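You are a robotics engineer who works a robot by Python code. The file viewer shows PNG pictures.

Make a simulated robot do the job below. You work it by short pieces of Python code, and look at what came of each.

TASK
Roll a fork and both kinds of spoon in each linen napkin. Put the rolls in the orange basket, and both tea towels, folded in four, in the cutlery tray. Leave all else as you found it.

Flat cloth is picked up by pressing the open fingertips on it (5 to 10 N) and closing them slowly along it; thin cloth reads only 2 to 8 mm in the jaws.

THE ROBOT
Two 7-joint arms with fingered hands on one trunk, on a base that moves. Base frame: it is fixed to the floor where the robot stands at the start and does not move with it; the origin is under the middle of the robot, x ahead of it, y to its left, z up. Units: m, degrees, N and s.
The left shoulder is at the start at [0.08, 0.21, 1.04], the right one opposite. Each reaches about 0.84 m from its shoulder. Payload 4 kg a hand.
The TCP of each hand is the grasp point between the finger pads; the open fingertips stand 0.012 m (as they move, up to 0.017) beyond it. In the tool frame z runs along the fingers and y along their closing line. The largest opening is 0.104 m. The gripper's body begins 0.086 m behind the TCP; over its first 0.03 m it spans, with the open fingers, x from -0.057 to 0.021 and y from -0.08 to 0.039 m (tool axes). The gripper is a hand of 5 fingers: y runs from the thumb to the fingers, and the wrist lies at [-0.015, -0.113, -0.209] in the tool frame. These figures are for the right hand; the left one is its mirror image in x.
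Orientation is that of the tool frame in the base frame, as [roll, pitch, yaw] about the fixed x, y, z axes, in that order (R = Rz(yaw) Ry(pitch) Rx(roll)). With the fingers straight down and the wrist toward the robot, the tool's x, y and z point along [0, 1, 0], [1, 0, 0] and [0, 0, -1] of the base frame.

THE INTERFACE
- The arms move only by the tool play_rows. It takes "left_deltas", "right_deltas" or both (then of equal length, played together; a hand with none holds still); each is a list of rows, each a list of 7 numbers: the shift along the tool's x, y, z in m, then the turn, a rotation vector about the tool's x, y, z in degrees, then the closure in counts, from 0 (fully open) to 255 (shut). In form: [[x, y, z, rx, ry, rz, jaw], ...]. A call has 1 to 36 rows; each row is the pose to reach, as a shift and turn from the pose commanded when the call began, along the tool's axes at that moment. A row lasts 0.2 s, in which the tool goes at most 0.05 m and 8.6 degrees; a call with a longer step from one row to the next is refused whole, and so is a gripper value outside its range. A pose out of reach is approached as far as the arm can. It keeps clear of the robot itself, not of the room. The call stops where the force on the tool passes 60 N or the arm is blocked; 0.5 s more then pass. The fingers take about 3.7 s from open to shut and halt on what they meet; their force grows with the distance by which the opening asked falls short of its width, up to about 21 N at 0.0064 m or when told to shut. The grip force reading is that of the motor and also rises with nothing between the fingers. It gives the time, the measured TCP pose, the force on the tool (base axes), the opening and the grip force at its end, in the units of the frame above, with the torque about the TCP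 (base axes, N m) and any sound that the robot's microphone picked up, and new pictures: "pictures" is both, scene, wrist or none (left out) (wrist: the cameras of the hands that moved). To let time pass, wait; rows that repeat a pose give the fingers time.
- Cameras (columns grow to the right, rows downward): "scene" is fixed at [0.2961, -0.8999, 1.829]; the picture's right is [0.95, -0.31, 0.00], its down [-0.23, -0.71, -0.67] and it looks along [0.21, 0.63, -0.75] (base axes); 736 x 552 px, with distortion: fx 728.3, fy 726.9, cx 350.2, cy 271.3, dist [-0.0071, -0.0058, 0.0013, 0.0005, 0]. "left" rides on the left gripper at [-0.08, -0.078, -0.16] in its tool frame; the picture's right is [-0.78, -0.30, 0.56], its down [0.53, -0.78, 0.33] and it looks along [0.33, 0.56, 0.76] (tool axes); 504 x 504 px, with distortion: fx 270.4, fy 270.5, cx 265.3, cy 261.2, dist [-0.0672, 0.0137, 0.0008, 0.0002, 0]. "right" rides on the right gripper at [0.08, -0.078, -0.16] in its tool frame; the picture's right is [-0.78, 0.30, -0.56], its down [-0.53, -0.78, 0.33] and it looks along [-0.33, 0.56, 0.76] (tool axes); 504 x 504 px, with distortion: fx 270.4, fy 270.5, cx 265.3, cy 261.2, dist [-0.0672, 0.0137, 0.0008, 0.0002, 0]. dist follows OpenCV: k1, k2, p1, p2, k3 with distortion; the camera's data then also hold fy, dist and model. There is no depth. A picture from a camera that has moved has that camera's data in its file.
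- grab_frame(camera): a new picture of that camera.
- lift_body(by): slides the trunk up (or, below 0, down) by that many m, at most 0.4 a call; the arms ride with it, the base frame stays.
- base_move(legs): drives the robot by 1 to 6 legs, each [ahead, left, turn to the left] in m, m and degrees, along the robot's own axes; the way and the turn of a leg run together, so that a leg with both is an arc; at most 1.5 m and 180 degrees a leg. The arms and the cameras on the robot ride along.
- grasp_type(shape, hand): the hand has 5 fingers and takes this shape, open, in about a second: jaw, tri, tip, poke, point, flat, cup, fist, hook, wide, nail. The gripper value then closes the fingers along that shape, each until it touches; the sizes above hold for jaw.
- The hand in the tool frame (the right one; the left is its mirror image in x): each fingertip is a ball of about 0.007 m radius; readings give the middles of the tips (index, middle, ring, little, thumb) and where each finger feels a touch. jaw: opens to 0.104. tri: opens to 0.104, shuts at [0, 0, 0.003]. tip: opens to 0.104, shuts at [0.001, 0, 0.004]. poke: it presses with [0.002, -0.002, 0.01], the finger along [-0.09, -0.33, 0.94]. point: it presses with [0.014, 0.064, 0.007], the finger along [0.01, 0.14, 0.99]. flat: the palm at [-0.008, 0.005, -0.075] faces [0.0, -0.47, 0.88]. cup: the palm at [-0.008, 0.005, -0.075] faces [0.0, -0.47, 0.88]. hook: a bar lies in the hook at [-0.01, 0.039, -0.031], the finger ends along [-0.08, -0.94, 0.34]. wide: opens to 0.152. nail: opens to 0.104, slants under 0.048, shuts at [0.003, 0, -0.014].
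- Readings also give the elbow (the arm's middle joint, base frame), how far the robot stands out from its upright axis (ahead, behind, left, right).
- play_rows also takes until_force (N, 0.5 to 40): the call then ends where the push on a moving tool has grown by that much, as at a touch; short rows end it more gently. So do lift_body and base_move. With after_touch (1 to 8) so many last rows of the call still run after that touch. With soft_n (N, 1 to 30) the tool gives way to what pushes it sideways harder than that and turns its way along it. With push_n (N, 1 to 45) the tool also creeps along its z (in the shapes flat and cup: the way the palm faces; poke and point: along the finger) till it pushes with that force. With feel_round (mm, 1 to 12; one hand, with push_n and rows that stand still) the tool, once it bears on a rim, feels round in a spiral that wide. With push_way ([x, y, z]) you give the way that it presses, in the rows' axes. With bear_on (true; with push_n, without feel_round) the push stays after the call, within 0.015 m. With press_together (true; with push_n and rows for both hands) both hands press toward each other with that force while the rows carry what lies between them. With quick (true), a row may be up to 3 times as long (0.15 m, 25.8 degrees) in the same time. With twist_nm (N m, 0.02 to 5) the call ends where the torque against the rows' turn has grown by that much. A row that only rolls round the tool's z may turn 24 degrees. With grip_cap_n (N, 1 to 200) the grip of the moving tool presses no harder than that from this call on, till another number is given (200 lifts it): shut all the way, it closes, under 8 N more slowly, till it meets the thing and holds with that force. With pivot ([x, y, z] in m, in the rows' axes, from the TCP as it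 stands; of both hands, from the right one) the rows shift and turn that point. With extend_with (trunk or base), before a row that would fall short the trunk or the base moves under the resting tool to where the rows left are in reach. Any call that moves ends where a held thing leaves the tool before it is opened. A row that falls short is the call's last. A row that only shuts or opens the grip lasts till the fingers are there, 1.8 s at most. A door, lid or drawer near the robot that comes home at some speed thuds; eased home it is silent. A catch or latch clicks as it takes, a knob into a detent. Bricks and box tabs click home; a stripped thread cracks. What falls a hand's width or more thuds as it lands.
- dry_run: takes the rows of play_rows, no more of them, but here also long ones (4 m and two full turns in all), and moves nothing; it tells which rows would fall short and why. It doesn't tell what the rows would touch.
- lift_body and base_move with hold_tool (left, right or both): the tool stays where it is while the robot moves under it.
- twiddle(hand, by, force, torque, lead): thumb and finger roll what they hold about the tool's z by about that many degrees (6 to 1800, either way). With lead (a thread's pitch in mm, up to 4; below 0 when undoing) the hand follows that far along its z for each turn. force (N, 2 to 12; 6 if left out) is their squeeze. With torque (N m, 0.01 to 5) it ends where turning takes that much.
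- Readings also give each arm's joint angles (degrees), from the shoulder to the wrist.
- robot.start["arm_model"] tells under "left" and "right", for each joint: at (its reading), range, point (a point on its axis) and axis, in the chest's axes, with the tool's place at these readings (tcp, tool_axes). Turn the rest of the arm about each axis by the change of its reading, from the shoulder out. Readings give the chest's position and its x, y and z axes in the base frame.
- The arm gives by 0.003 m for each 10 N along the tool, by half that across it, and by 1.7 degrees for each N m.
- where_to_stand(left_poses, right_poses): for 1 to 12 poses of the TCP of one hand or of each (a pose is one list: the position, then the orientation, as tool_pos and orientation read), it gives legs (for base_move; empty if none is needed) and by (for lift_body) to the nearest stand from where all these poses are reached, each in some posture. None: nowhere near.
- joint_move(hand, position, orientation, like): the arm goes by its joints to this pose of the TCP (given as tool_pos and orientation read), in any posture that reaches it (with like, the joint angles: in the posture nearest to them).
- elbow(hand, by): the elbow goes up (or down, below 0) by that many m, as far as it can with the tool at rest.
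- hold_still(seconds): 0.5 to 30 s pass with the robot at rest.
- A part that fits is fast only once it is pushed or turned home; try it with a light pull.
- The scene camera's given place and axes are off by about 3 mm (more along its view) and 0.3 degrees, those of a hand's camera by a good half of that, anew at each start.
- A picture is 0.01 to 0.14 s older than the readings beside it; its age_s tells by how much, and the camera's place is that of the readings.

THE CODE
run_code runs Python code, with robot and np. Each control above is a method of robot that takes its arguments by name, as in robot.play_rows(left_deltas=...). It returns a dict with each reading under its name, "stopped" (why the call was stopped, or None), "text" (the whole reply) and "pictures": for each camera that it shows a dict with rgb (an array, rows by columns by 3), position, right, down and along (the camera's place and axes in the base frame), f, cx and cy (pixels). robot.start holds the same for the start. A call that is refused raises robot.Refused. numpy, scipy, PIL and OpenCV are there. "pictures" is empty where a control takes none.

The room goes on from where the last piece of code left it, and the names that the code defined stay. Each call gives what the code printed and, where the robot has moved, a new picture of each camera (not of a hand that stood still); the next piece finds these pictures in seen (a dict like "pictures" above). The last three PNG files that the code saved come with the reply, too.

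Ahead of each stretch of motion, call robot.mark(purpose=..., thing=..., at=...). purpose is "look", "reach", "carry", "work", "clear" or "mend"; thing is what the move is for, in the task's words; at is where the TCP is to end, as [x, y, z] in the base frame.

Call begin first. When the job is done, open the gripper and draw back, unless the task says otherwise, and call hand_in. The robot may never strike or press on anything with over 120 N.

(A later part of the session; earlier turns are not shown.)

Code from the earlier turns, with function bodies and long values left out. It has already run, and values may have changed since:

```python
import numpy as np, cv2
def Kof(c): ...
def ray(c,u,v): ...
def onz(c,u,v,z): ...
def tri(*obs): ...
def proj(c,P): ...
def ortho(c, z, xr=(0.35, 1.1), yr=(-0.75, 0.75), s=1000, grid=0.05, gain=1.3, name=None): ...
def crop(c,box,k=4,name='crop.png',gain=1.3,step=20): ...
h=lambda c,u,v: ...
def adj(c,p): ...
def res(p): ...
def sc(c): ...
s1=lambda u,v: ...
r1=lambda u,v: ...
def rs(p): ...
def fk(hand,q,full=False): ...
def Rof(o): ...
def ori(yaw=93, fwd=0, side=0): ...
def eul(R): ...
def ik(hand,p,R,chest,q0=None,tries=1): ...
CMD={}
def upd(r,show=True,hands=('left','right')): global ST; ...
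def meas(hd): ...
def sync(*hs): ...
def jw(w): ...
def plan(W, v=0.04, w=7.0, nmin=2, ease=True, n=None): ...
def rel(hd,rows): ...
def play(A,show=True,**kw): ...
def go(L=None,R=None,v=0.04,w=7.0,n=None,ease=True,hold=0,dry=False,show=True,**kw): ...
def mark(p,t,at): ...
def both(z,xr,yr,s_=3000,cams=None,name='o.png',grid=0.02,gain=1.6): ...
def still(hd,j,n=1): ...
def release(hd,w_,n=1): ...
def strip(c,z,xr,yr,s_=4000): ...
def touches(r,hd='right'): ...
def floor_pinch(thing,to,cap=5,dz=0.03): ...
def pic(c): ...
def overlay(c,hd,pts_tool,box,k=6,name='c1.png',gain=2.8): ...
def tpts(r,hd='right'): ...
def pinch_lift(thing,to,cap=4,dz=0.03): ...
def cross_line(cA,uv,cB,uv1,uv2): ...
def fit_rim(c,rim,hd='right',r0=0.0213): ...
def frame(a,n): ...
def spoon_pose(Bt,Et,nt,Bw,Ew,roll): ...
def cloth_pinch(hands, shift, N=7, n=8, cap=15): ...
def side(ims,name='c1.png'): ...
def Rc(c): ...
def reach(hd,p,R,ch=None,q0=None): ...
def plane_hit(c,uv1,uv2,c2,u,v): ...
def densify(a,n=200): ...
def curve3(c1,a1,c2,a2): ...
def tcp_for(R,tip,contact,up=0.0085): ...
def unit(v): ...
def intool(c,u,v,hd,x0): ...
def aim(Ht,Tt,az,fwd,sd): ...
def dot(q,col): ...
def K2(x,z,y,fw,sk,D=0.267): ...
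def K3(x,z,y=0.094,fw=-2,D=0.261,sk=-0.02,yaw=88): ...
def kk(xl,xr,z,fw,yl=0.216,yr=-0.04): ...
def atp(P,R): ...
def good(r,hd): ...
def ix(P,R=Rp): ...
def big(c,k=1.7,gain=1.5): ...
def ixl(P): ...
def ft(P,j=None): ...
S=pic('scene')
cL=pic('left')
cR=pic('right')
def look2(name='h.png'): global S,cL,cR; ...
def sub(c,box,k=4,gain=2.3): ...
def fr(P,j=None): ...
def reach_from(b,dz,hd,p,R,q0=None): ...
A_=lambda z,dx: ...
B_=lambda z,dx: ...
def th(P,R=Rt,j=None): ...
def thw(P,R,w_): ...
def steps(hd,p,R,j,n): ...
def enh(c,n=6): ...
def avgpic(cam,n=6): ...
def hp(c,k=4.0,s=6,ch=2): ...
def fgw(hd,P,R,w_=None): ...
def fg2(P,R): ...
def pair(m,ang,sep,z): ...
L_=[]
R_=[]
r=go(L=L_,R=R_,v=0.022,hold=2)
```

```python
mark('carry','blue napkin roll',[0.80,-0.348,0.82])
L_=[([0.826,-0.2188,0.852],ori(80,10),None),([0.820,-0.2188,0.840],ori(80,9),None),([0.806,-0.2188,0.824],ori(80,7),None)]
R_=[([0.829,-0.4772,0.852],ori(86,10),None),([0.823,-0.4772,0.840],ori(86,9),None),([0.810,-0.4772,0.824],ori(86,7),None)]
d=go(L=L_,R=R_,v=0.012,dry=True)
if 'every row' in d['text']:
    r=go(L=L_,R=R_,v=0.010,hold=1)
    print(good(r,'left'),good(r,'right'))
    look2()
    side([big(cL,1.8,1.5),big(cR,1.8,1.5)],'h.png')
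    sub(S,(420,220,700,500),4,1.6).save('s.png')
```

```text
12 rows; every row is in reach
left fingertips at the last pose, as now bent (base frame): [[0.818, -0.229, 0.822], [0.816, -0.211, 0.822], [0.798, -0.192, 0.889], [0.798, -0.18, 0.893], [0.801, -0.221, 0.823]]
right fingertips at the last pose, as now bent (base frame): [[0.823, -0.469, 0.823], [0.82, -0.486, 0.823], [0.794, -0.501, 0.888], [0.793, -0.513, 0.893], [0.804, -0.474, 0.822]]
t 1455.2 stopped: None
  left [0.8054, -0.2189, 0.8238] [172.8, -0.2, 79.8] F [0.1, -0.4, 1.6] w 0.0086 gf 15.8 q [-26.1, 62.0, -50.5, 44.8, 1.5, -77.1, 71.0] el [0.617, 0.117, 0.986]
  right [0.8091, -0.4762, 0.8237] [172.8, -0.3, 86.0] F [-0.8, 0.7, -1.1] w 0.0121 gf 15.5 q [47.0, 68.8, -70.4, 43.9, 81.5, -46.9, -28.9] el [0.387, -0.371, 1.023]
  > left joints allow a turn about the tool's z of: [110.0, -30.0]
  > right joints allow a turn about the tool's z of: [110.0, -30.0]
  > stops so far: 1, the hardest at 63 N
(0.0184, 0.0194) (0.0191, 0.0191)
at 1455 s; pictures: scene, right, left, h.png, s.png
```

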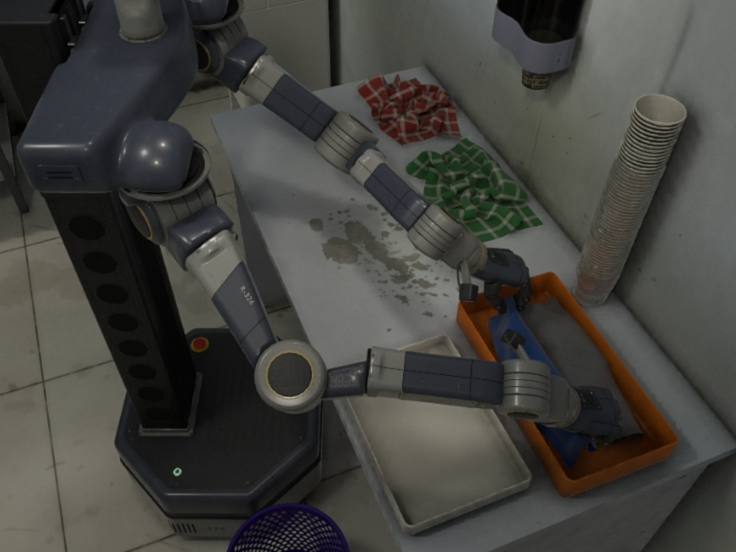

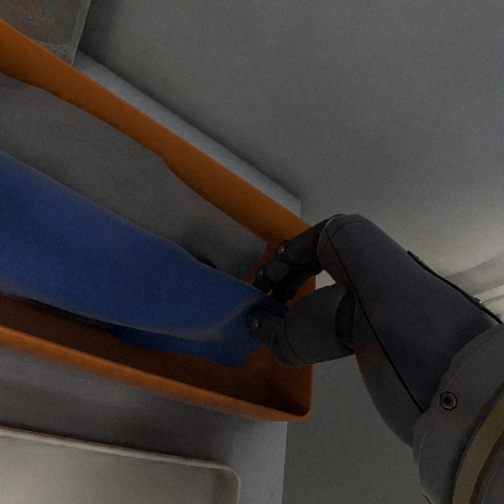

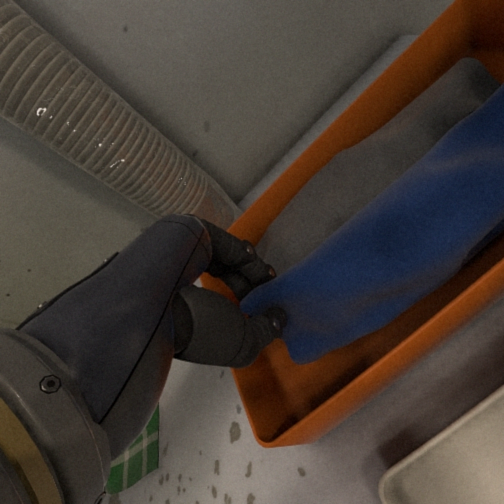

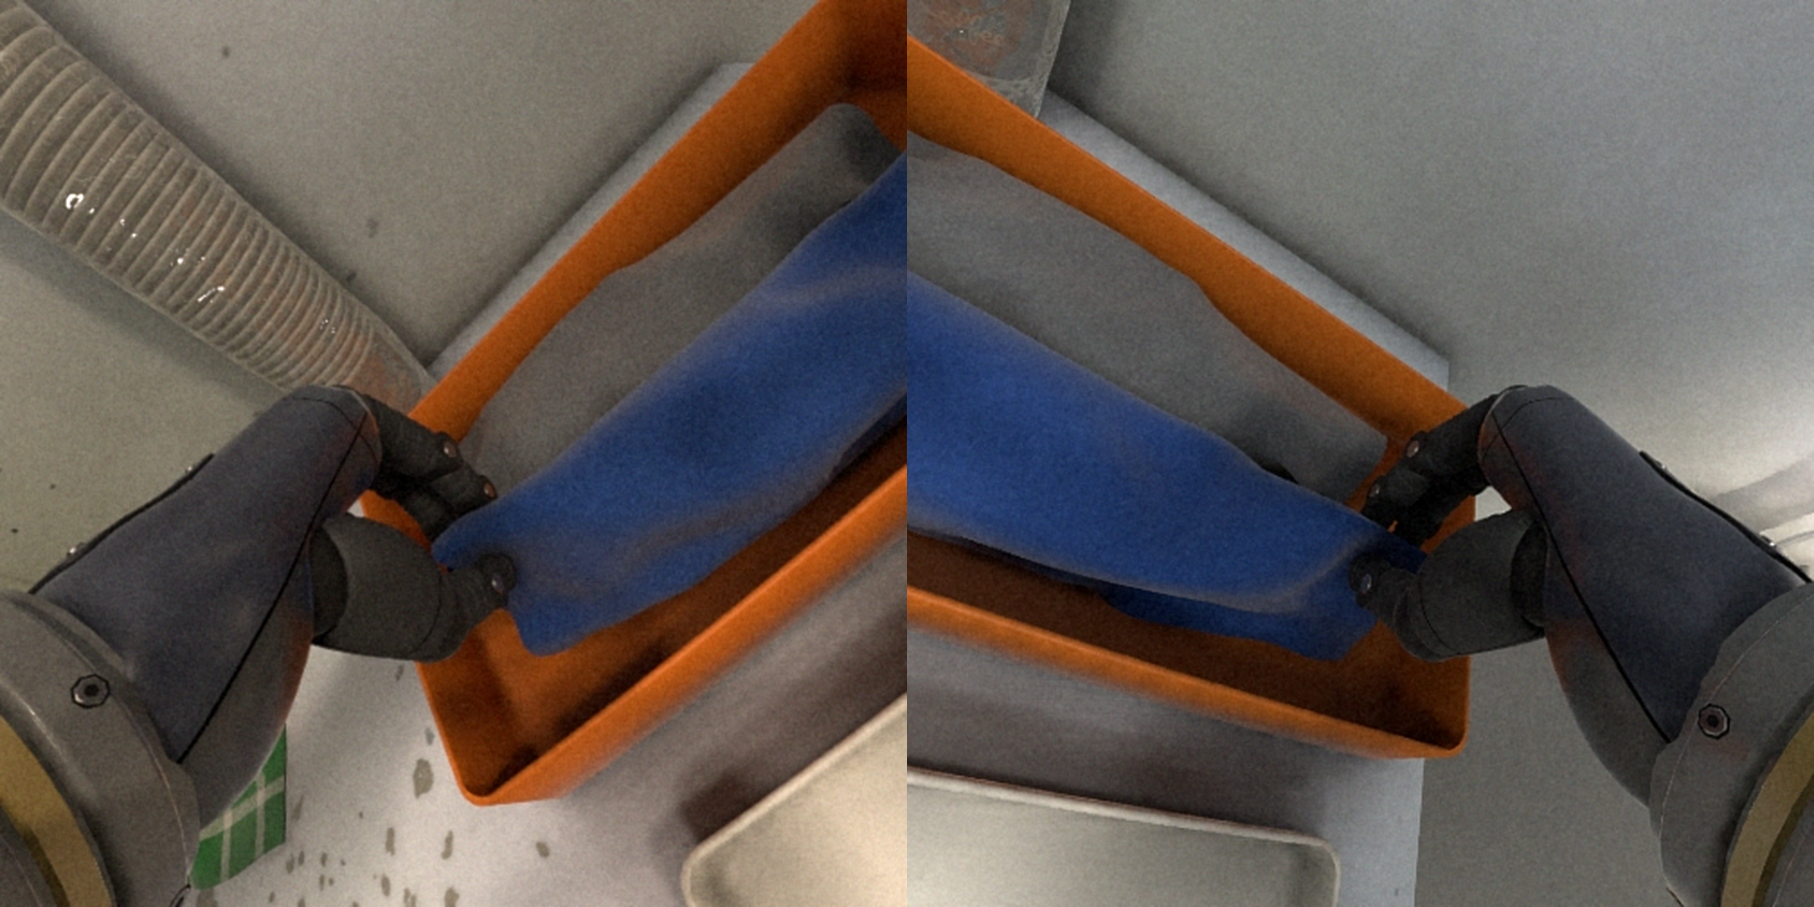

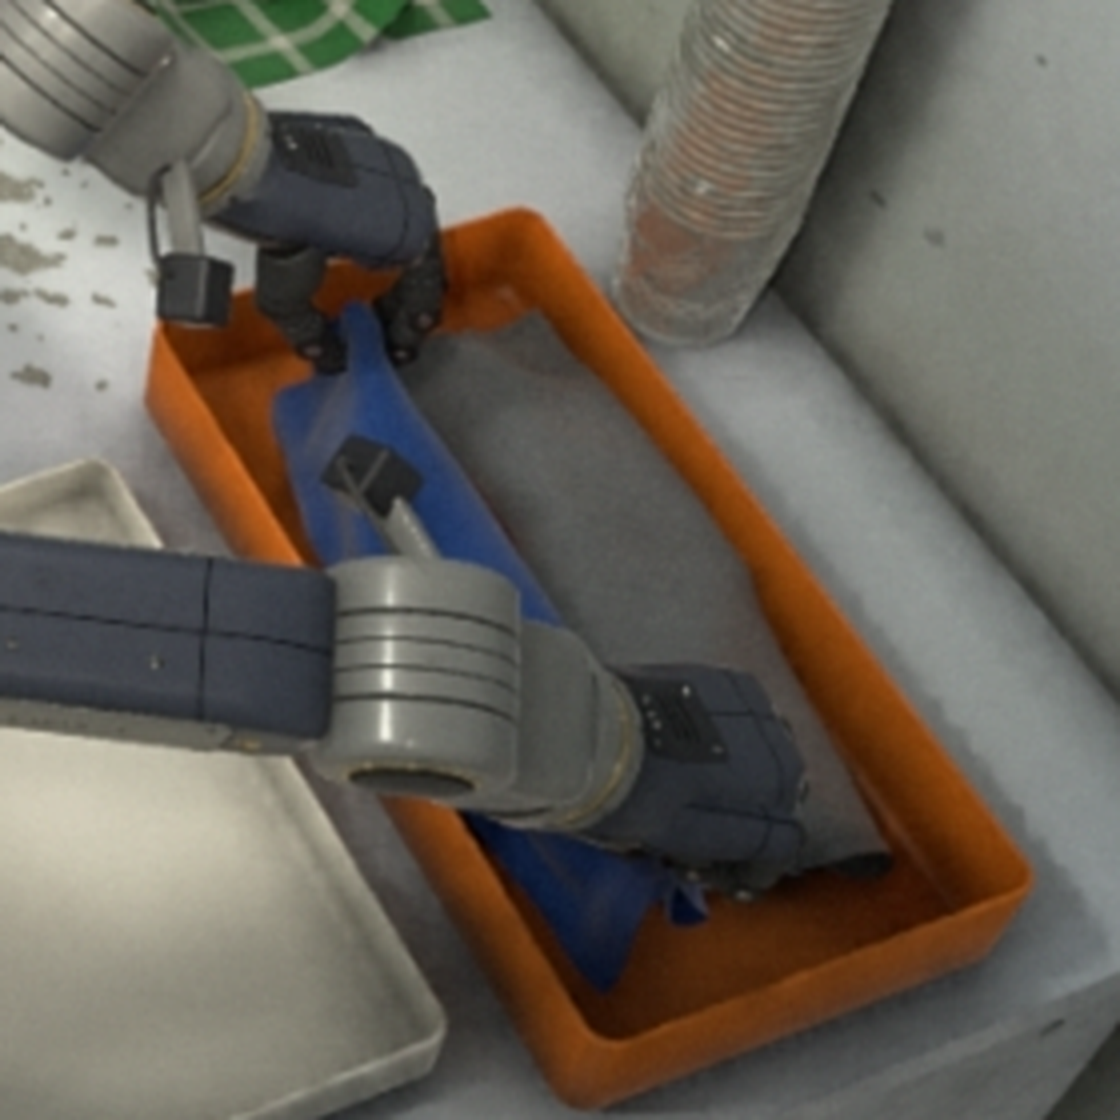

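```python
aR=avgpic('right',8);aL=avgpic('left',6)
side([sub(aR,(0,200,300,420),4,2.6),sub(aL,(330,150,504,370),4,2.6)],'h.png')
print(onz(S,571,467.5,0.757),onz(aR,240,367,0.757),onz(aR,110,333,0.757),onz(aR,30,302,0.757))
for z in (0.765,0.79,0.81):print(onz(aR,204,261,z))
```

```text
[ 0.79213306 -0.50188871  0.757     ] [ 0.78890694 -0.50664556  0.757     ] [ 0.77582553 -0.39729382  0.757     ] [ 0.77478453 -0.34392799  0.757     ]
[ 0.86545204 -0.43950885  0.765     ]
[ 0.84766035 -0.43361912  0.79      ]
[ 0.83342699 -0.42890733  0.81      ]
at 1455 s; pictures: h.png
```

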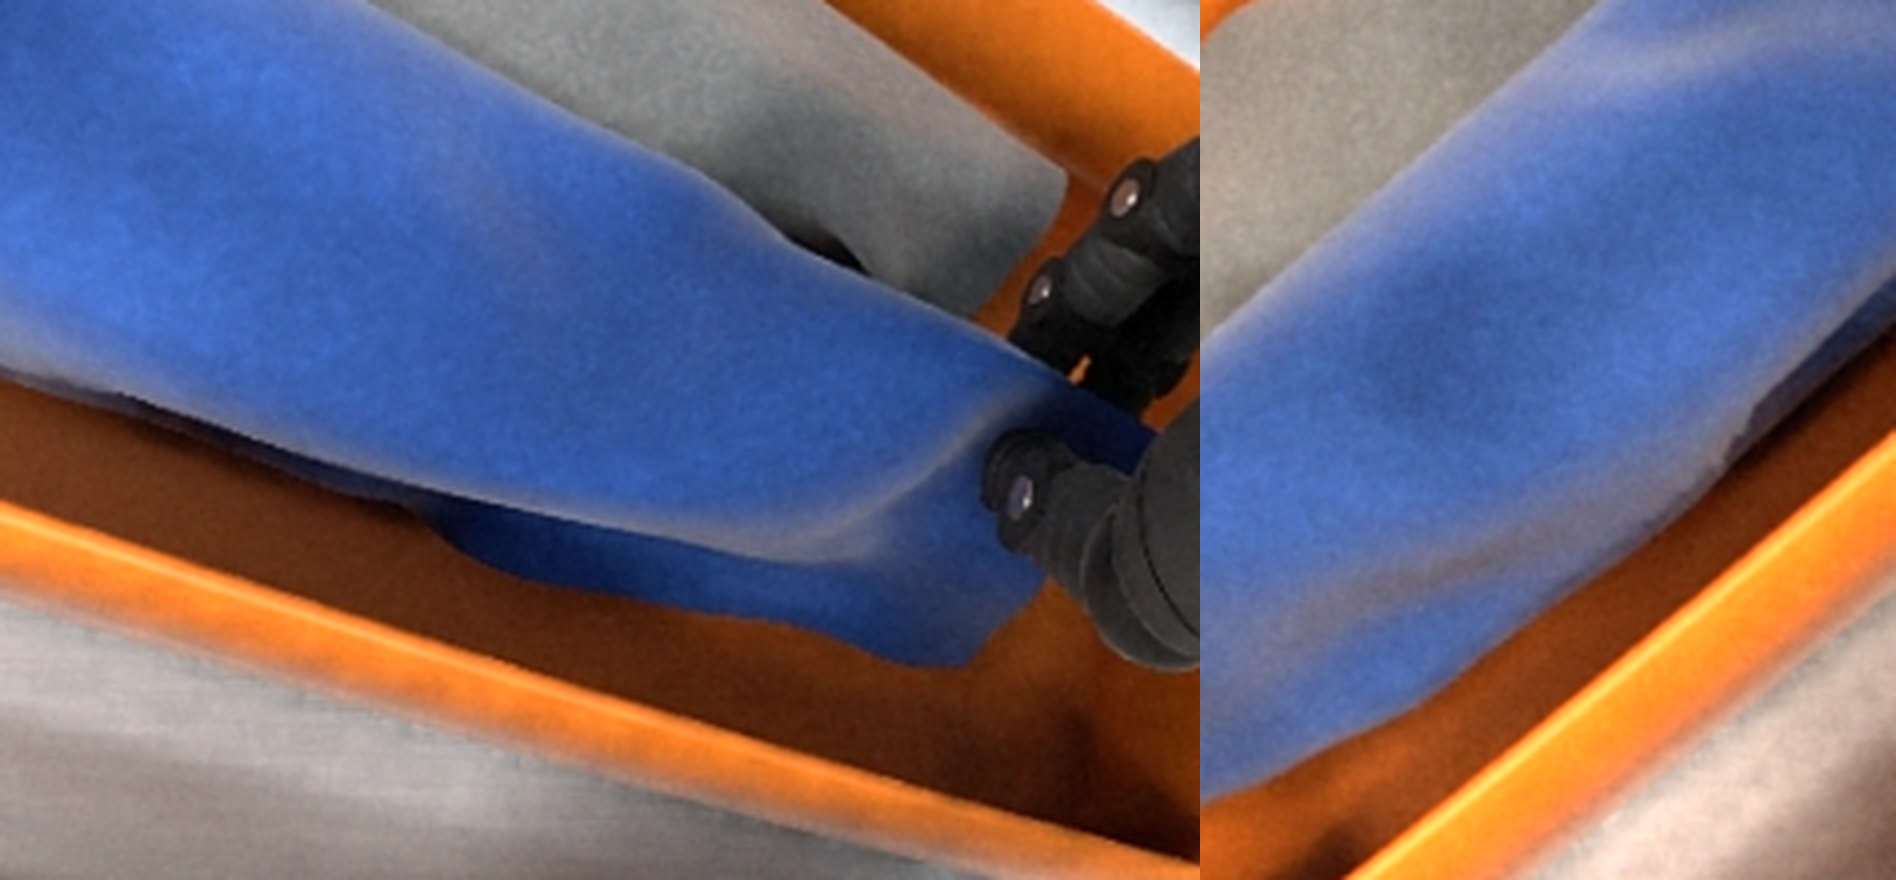

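```python
aS=avgpic('scene',8)
side([sub(aS,(530,410,620,490),10,3.2),sub(aR,(170,310,280,390),9,3.2)],'h.png')
print(tri((aS,571,467.5),(aR,241,366)))
```

```text
(array([ 0.7886, -0.5042,  0.7633]), [0.0006, 0.0006])
at 1455 s; pictures: h.png
```

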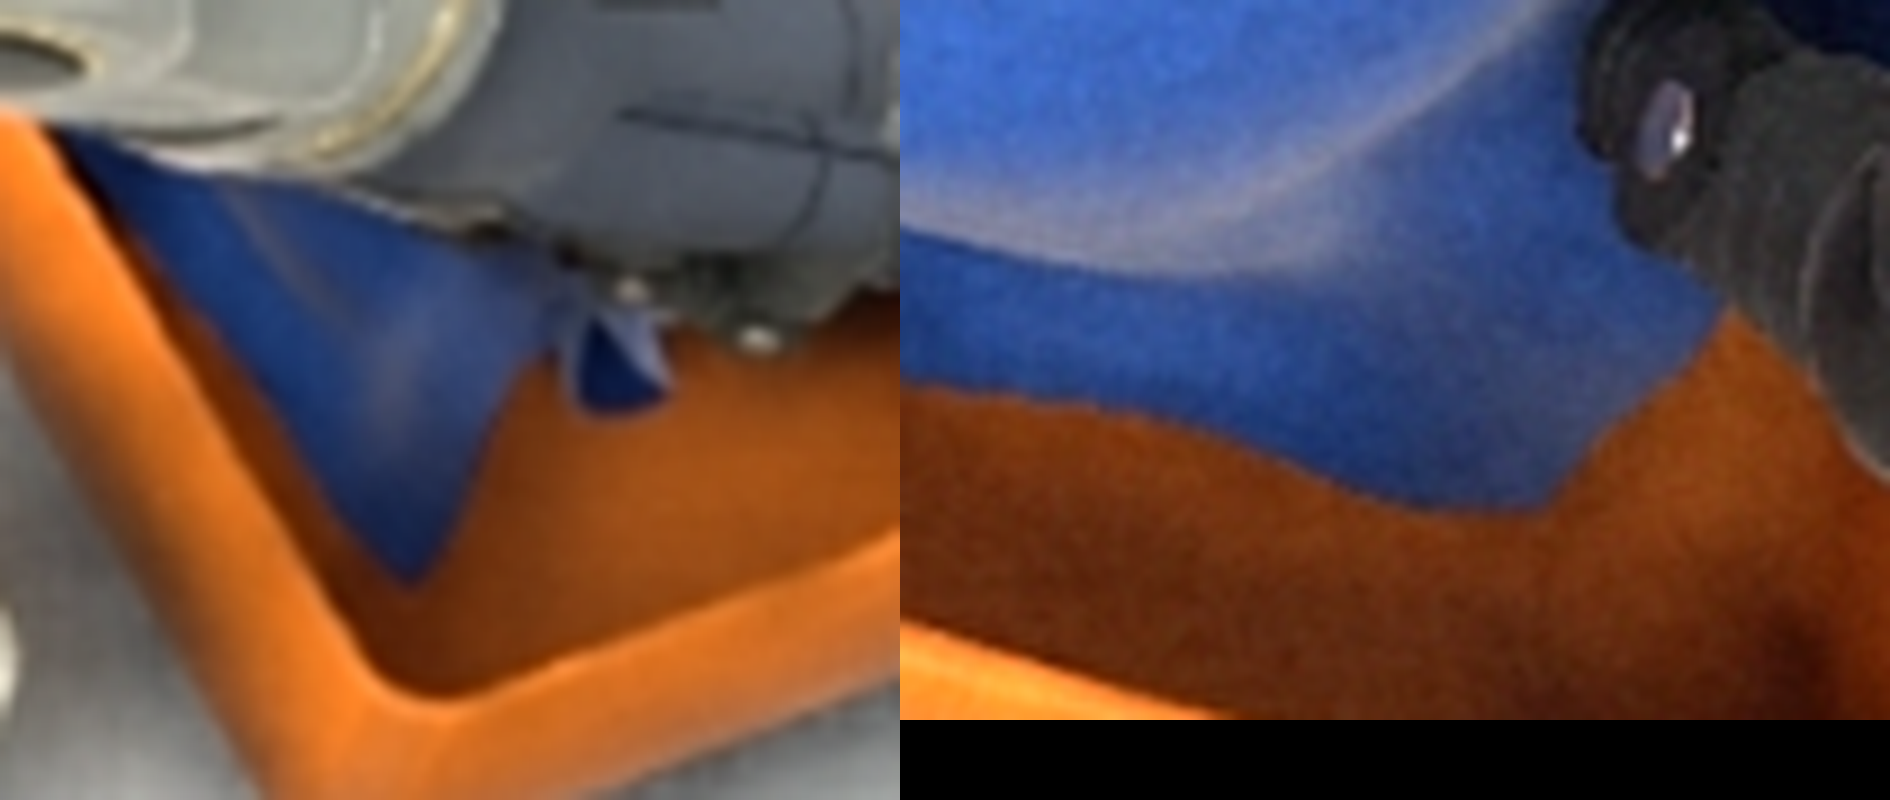

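```python
mark('mend','blue napkin roll',[0.845,-0.348,0.812])
def LR(xl,xr,z,f):return ([xl,-0.2188,z],ori(80,f),None),([xr,-0.4772,z],ori(86,f),None)
W=[LR(0.825,0.825,0.846,10),LR(0.858,0.854,0.848,13),LR(0.862,0.858,0.826,13),LR(0.850,0.848,0.815,11),LR(0.838,0.838,0.810,9)]
L_=[a for a,b_ in W];R_=[b_ for a,b_ in W]
d=go(L=L_,R=R_,v=0.012,dry=True)
if 'every row' in d['text']:
    r=go(L=L_,R=R_,v=0.008,hold=1)
    print(good(r,'left'),good(r,'right'))
    look2()
    side([big(cL,1.8,1.8),big(cR,1.8,1.8)],'h.png')
    sub(avgpic('scene',4),(420,220,700,500),4,2.0).save('s.png')
```

```text
12 rows; every row is in reach
left fingertips at the last pose, as now bent (base frame): [[0.85, -0.229, 0.809], [0.848, -0.211, 0.809], [0.827, -0.192, 0.875], [0.828, -0.179, 0.879], [0.833, -0.221, 0.809]]
right fingertips at the last pose, as now bent (base frame): [[0.851, -0.469, 0.809], [0.848, -0.486, 0.81], [0.82, -0.5, 0.873], [0.819, -0.512, 0.878], [0.833, -0.474, 0.808]]
t 1458.9 stopped: None
  left [0.8374, -0.218, 0.8099] [170.9, 0.1, 79.9] F [-0.5, -0.8, 1.1] w 0.0086 gf 15.6 q [-25.6, 63.0, -51.8, 38.3, 1.3, -70.2, 71.4] el [0.621, 0.117, 0.99]
  right [0.837, -0.4759, 0.8101] [171.1, 0.0, 85.8] F [-0.5, 0.5, -0.5] w 0.0121 gf 16.3 q [40.9, 68.7, -68.3, 35.3, 84.2, -43.1, -34.0] el [0.414, -0.358, 1.021]
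  > left joints allow a turn about the tool's z of: [100.0, -20.0]
  > right joints allow a turn about the tool's z of: [10.0, -20.0]
  > stops so far: 1, the hardest at 63 N
(0.0184, 0.0194) (0.0191, 0.0191)
at 1459 s; pictures: scene, right, left, h.png, s.png
```

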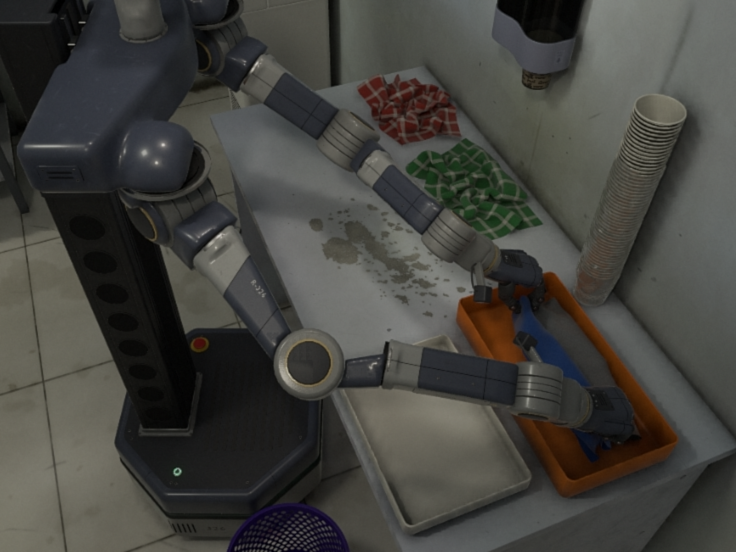

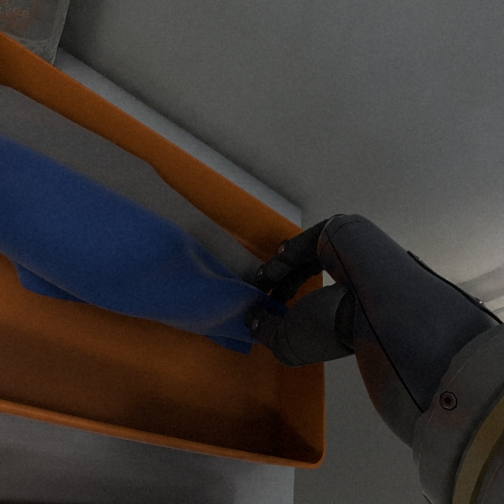

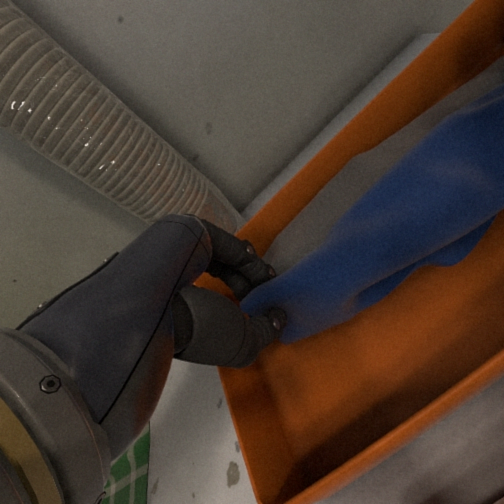

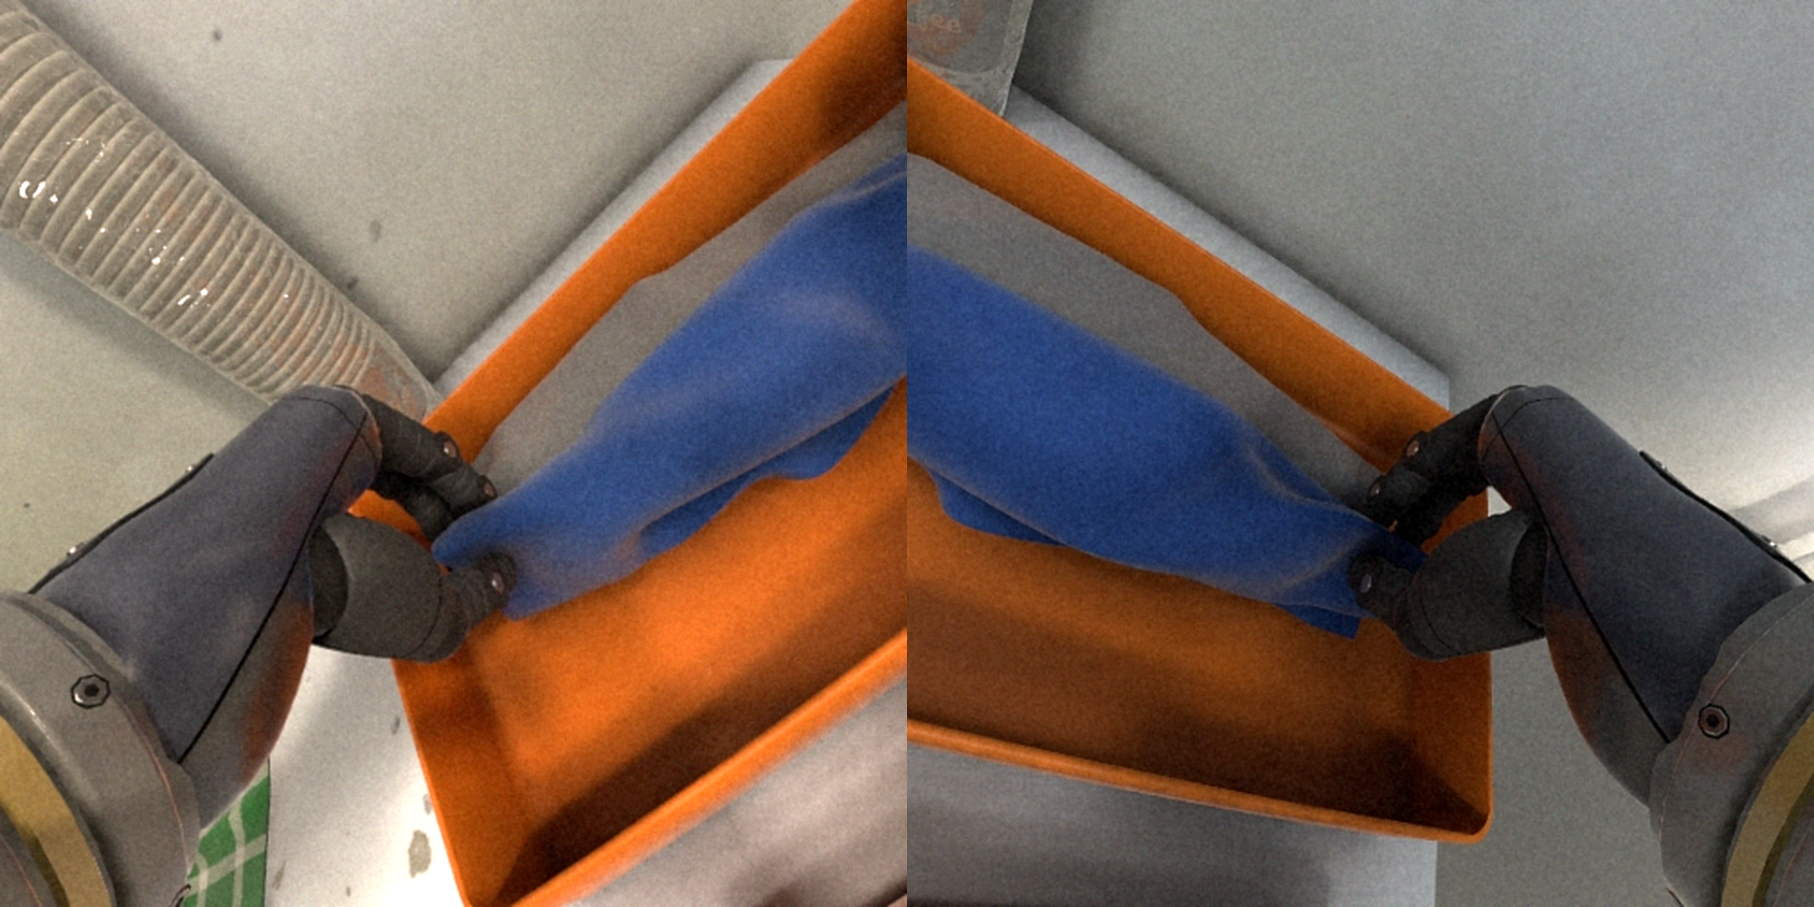

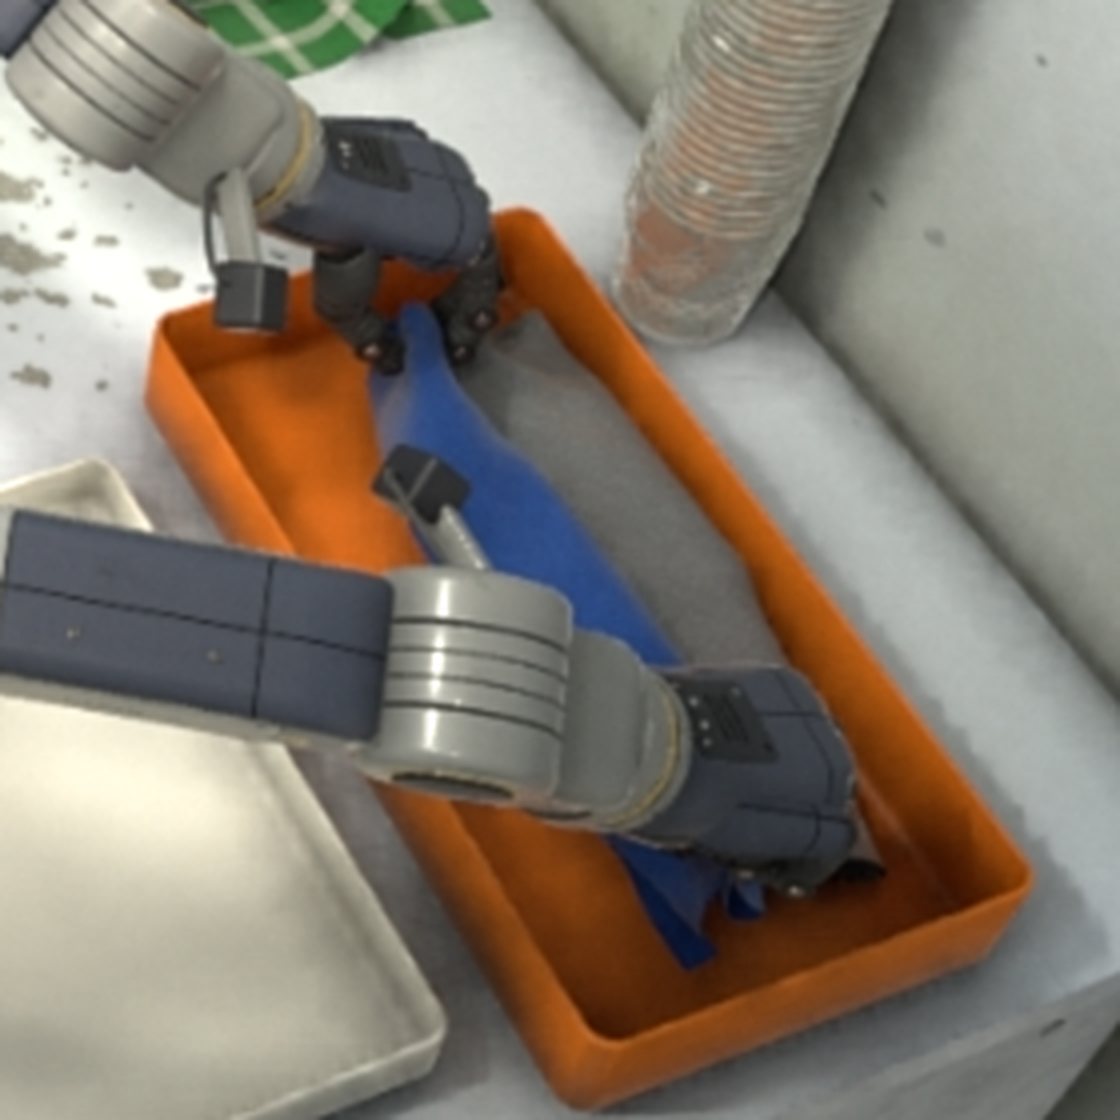

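```python
mark('carry','blue napkin roll',[0.792,-0.348,0.80])
W=[LR(0.815,0.818,0.810,7),LR(0.792,0.798,0.806,4),LR(0.784,0.792,0.800,2)]
L_=[a for a,b_ in W];R_=[b_ for a,b_ in W]
d=go(L=L_,R=R_,v=0.012,dry=True)
if 'every row' in d['text']:
    r=go(L=L_,R=R_,v=0.006,hold=1,until_force=8)
    print(good(r,'left'),good(r,'right'))
    look2()
    side([big(cL,1.8,1.8),big(cR,1.8,1.8)],'h.png')
    sub(avgpic('scene',4),(420,220,700,500),4,2.0).save('s.png')
```

```text
7 rows; every row is in reach
left fingertips at the last pose, as now bent (base frame): [[0.796, -0.229, 0.797], [0.794, -0.211, 0.798], [0.781, -0.193, 0.866], [0.782, -0.181, 0.87], [0.779, -0.221, 0.799]]
right fingertips at the last pose, as now bent (base frame): [[0.805, -0.469, 0.797], [0.802, -0.486, 0.798], [0.782, -0.501, 0.865], [0.781, -0.513, 0.87], [0.786, -0.474, 0.799]]
t 1462.2 stopped: None
  left [0.7834, -0.2185, 0.8002] [177.8, -0.3, 79.9] F [0.3, -1.2, 0.1] w 0.0086 gf 16.2 q [-27.5, 61.0, -49.3, 43.2, 4.7, -77.7, 70.6] el [0.611, 0.114, 0.981]
  right [0.7914, -0.4761, 0.8006] [177.9, -0.2, 85.8] F [-0.4, 0.9, -1.3] w 0.0121 gf 15.7 q [46.7, 68.4, -71.7, 42.7, 79.5, -49.7, -27.7] el [0.388, -0.369, 1.021]
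  > left joints allow a turn about the tool's z of: [100.0, -30.0]
  > right joints allow a turn about the tool's z of: [110.0, -30.0]
  > stops so far: 1, the hardest at 63 N
(0.0184, 0.0194) (0.0191, 0.0191)
at 1462 s; pictures: scene, right, left, h.png, s.png
```

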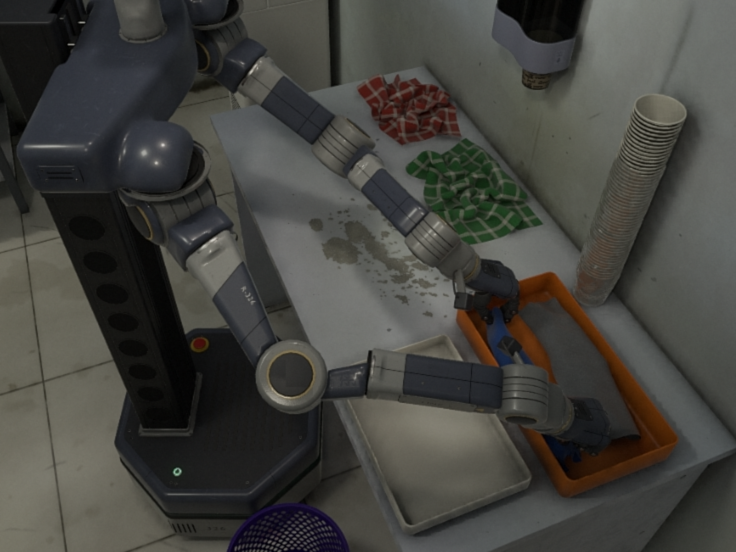

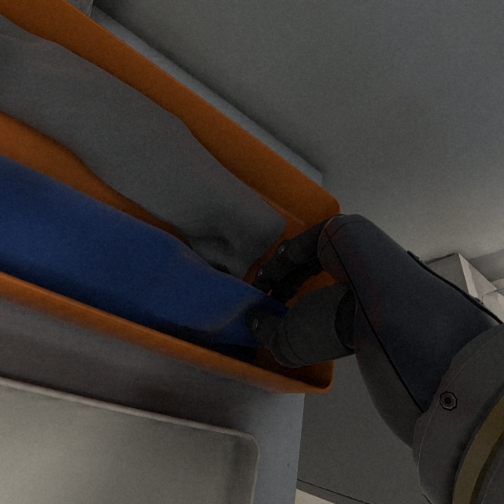

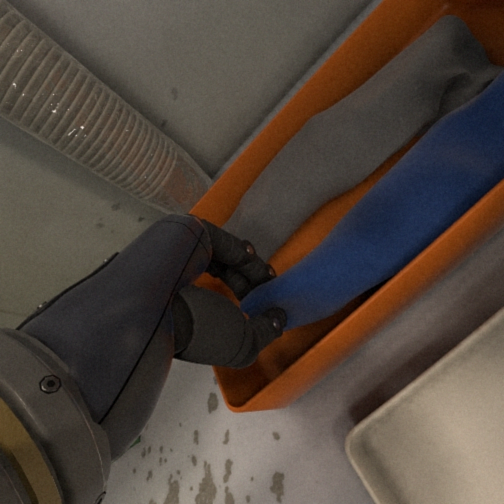

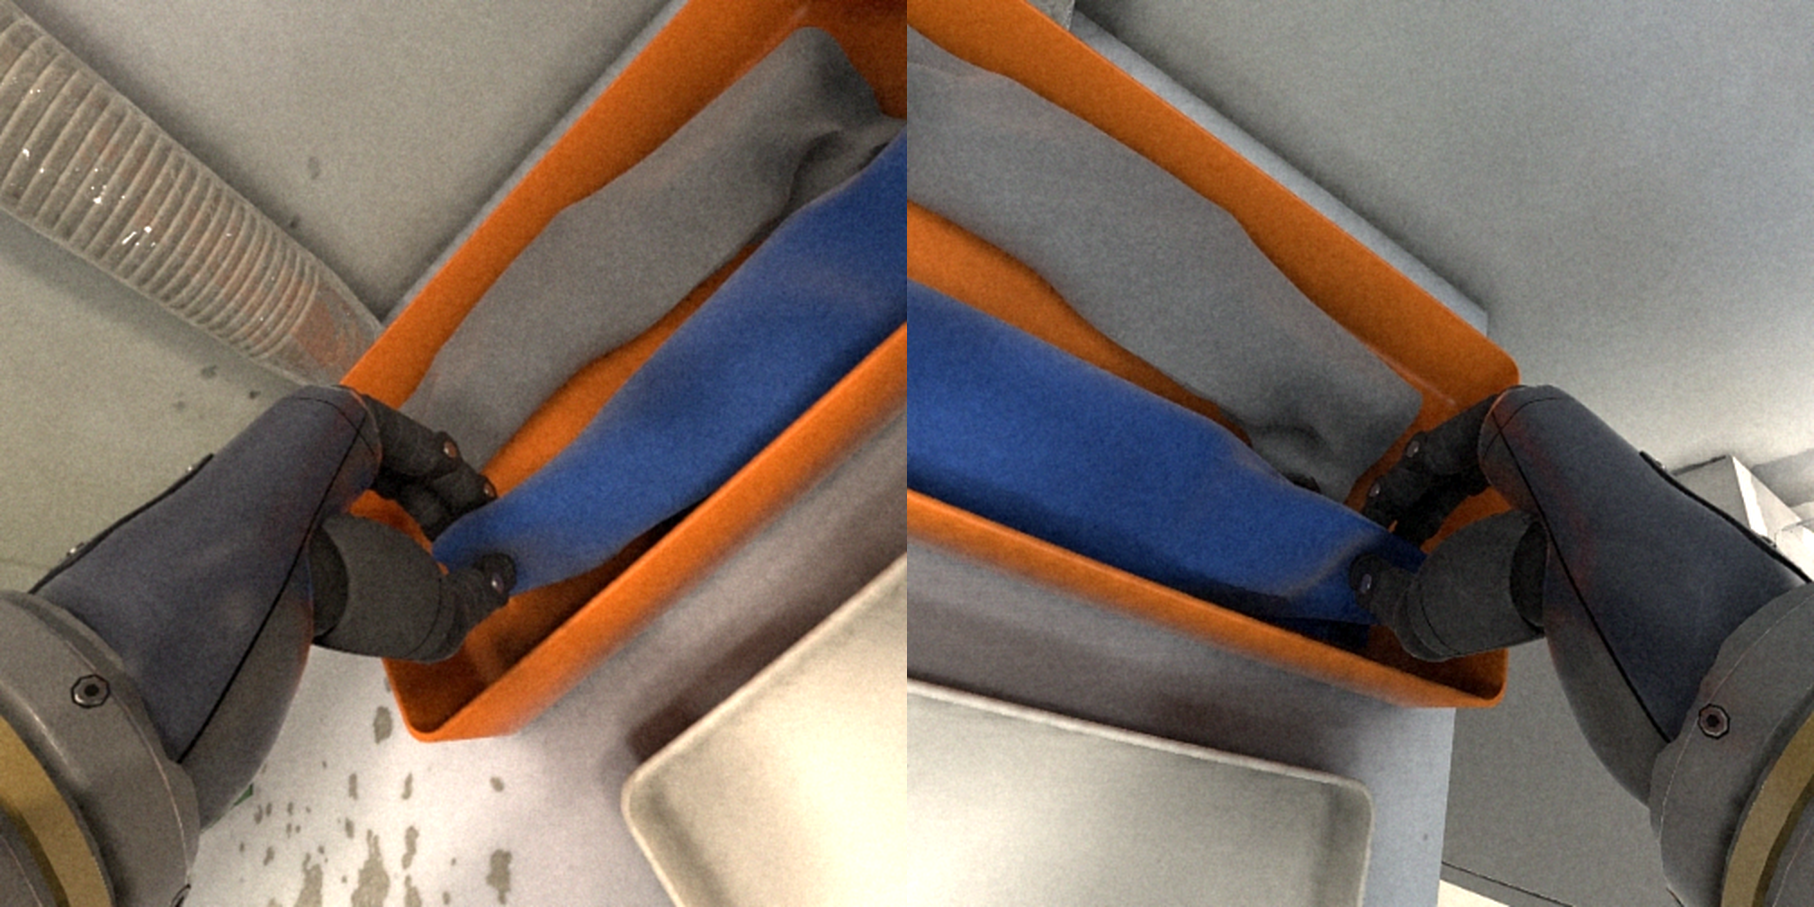

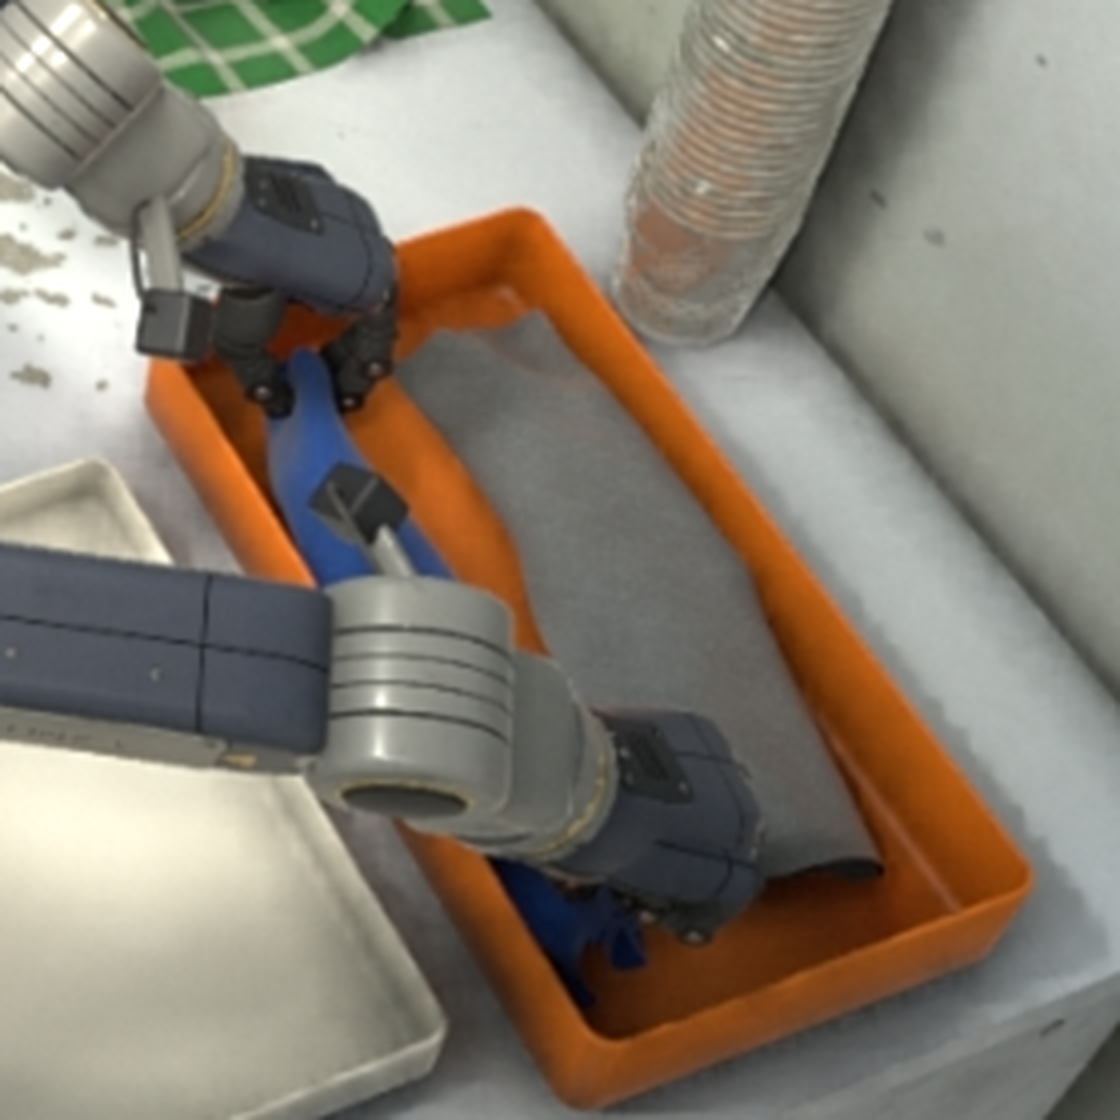

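```python
mark('carry','blue napkin roll',[0.795,-0.348,0.78])
r=go(L=[([0.790,-0.2195,0.779],ori(80,0),None)],R=[([0.798,-0.4765,0.780],ori(86,0),None)],v=0.006,until_force=7,show=True)
mark('clear','blue napkin roll',[0.80,-0.348,0.86])
sync()
j=jw(0.042)
A={hd:steps(hd,CMD[hd][0]+[0.007,0,0.002],CMD[hd][1],j,5) for hd in('left','right')}
r=play(A,show=True)
r=go(L=[([0.797,-0.214,0.815],ori(80,2),None),([0.79,-0.205,0.875],ori(80,8),None)],R=[([0.805,-0.481,0.815],ori(86,2),None),([0.80,-0.485,0.875],ori(86,8),None)],v=0.015)
look2()
side([big(cL,1.8,1.8),big(cR,1.8,1.8)],'h.png')
sub(avgpic('scene',4),(420,220,700,500),4,2.0).save('s.png')
```

```text
t 1463.8 stopped: None
  left [0.7893, -0.2188, 0.7792] [179.8, 0.1, 80.0] F [-1.3, 0.2, 0.6] w 0.0086 gf 16.3 q [-28.4, 60.9, -48.2, 38.1, 5.9, -73.5, 70.0] el [0.608, 0.111, 0.981]
  right [0.7972, -0.4755, 0.7801] [-179.8, -0.1, 85.8] F [-1.7, 0.0, -0.1] w 0.0121 gf 16.0 q [42.6, 68.6, -73.0, 36.0, 81.6, -48.7, -30.0] el [0.4061, -0.363, 1.024]
  > left joints allow a turn about the tool's z of: [100.0, -20.0]
  > right joints allow a turn about the tool's z of: [100.0, -20.0]
  > stops so far: 1, the hardest at 63 N
t 1465.1 stopped: None
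  left [0.7964, -0.2193, 0.7814] [179.8, 0.1, 80.0] F [-0.1, 1.0, 0.4] w 0.0429 gf 0.2 q [-28.4, 61.8, -47.8, 36.6, 6.2, -72.6, 69.1] el [0.609, 0.11, 0.985]
  right [0.8042, -0.4755, 0.7824] [-179.9, -0.1, 85.8] F [-1.9, -0.5, -1.0] w 0.0433 gf 0.0 q [40.9, 69.2, -72.3, 33.9, 82.0, -48.8, -30.7] el [0.414, -0.36, 1.027]
  > left joints allow a turn about the tool's z of: [90.0, -20.0]
  > right joints allow a turn about the tool's z of: [100.0, -20.0]
  > stops so far: 1, the hardest at 63 N
t 1467.5 stopped: None
  left [0.7902, -0.2057, 0.8749] [172.1, -0.1, 80.0] F [-0.3, 1.6, 1.1] w 0.0429 gf 0.1 q [-23.1, 63.0, -50.8, 56.0, 2.4, -86.8, 69.2] el [0.628, 0.126, 0.991]
  right [0.7995, -0.4853, 0.8751] [171.7, -0.1, 86.1] F [0.4, -0.5, -1.2] w 0.0433 gf 0.2 q [50.6, 73.0, -70.1, 48.9, 82.5, -50.8, -26.2] el [0.373, -0.383, 1.044]
  > left joints allow a turn about the tool's z of: [120.0, -40.0]
  > right joints allow a turn about the tool's z of: [120.0, -30.0]
  > stops so far: 1, the hardest at 63 N
at 1468 s; pictures: scene, right, left, h.png, s.png
```

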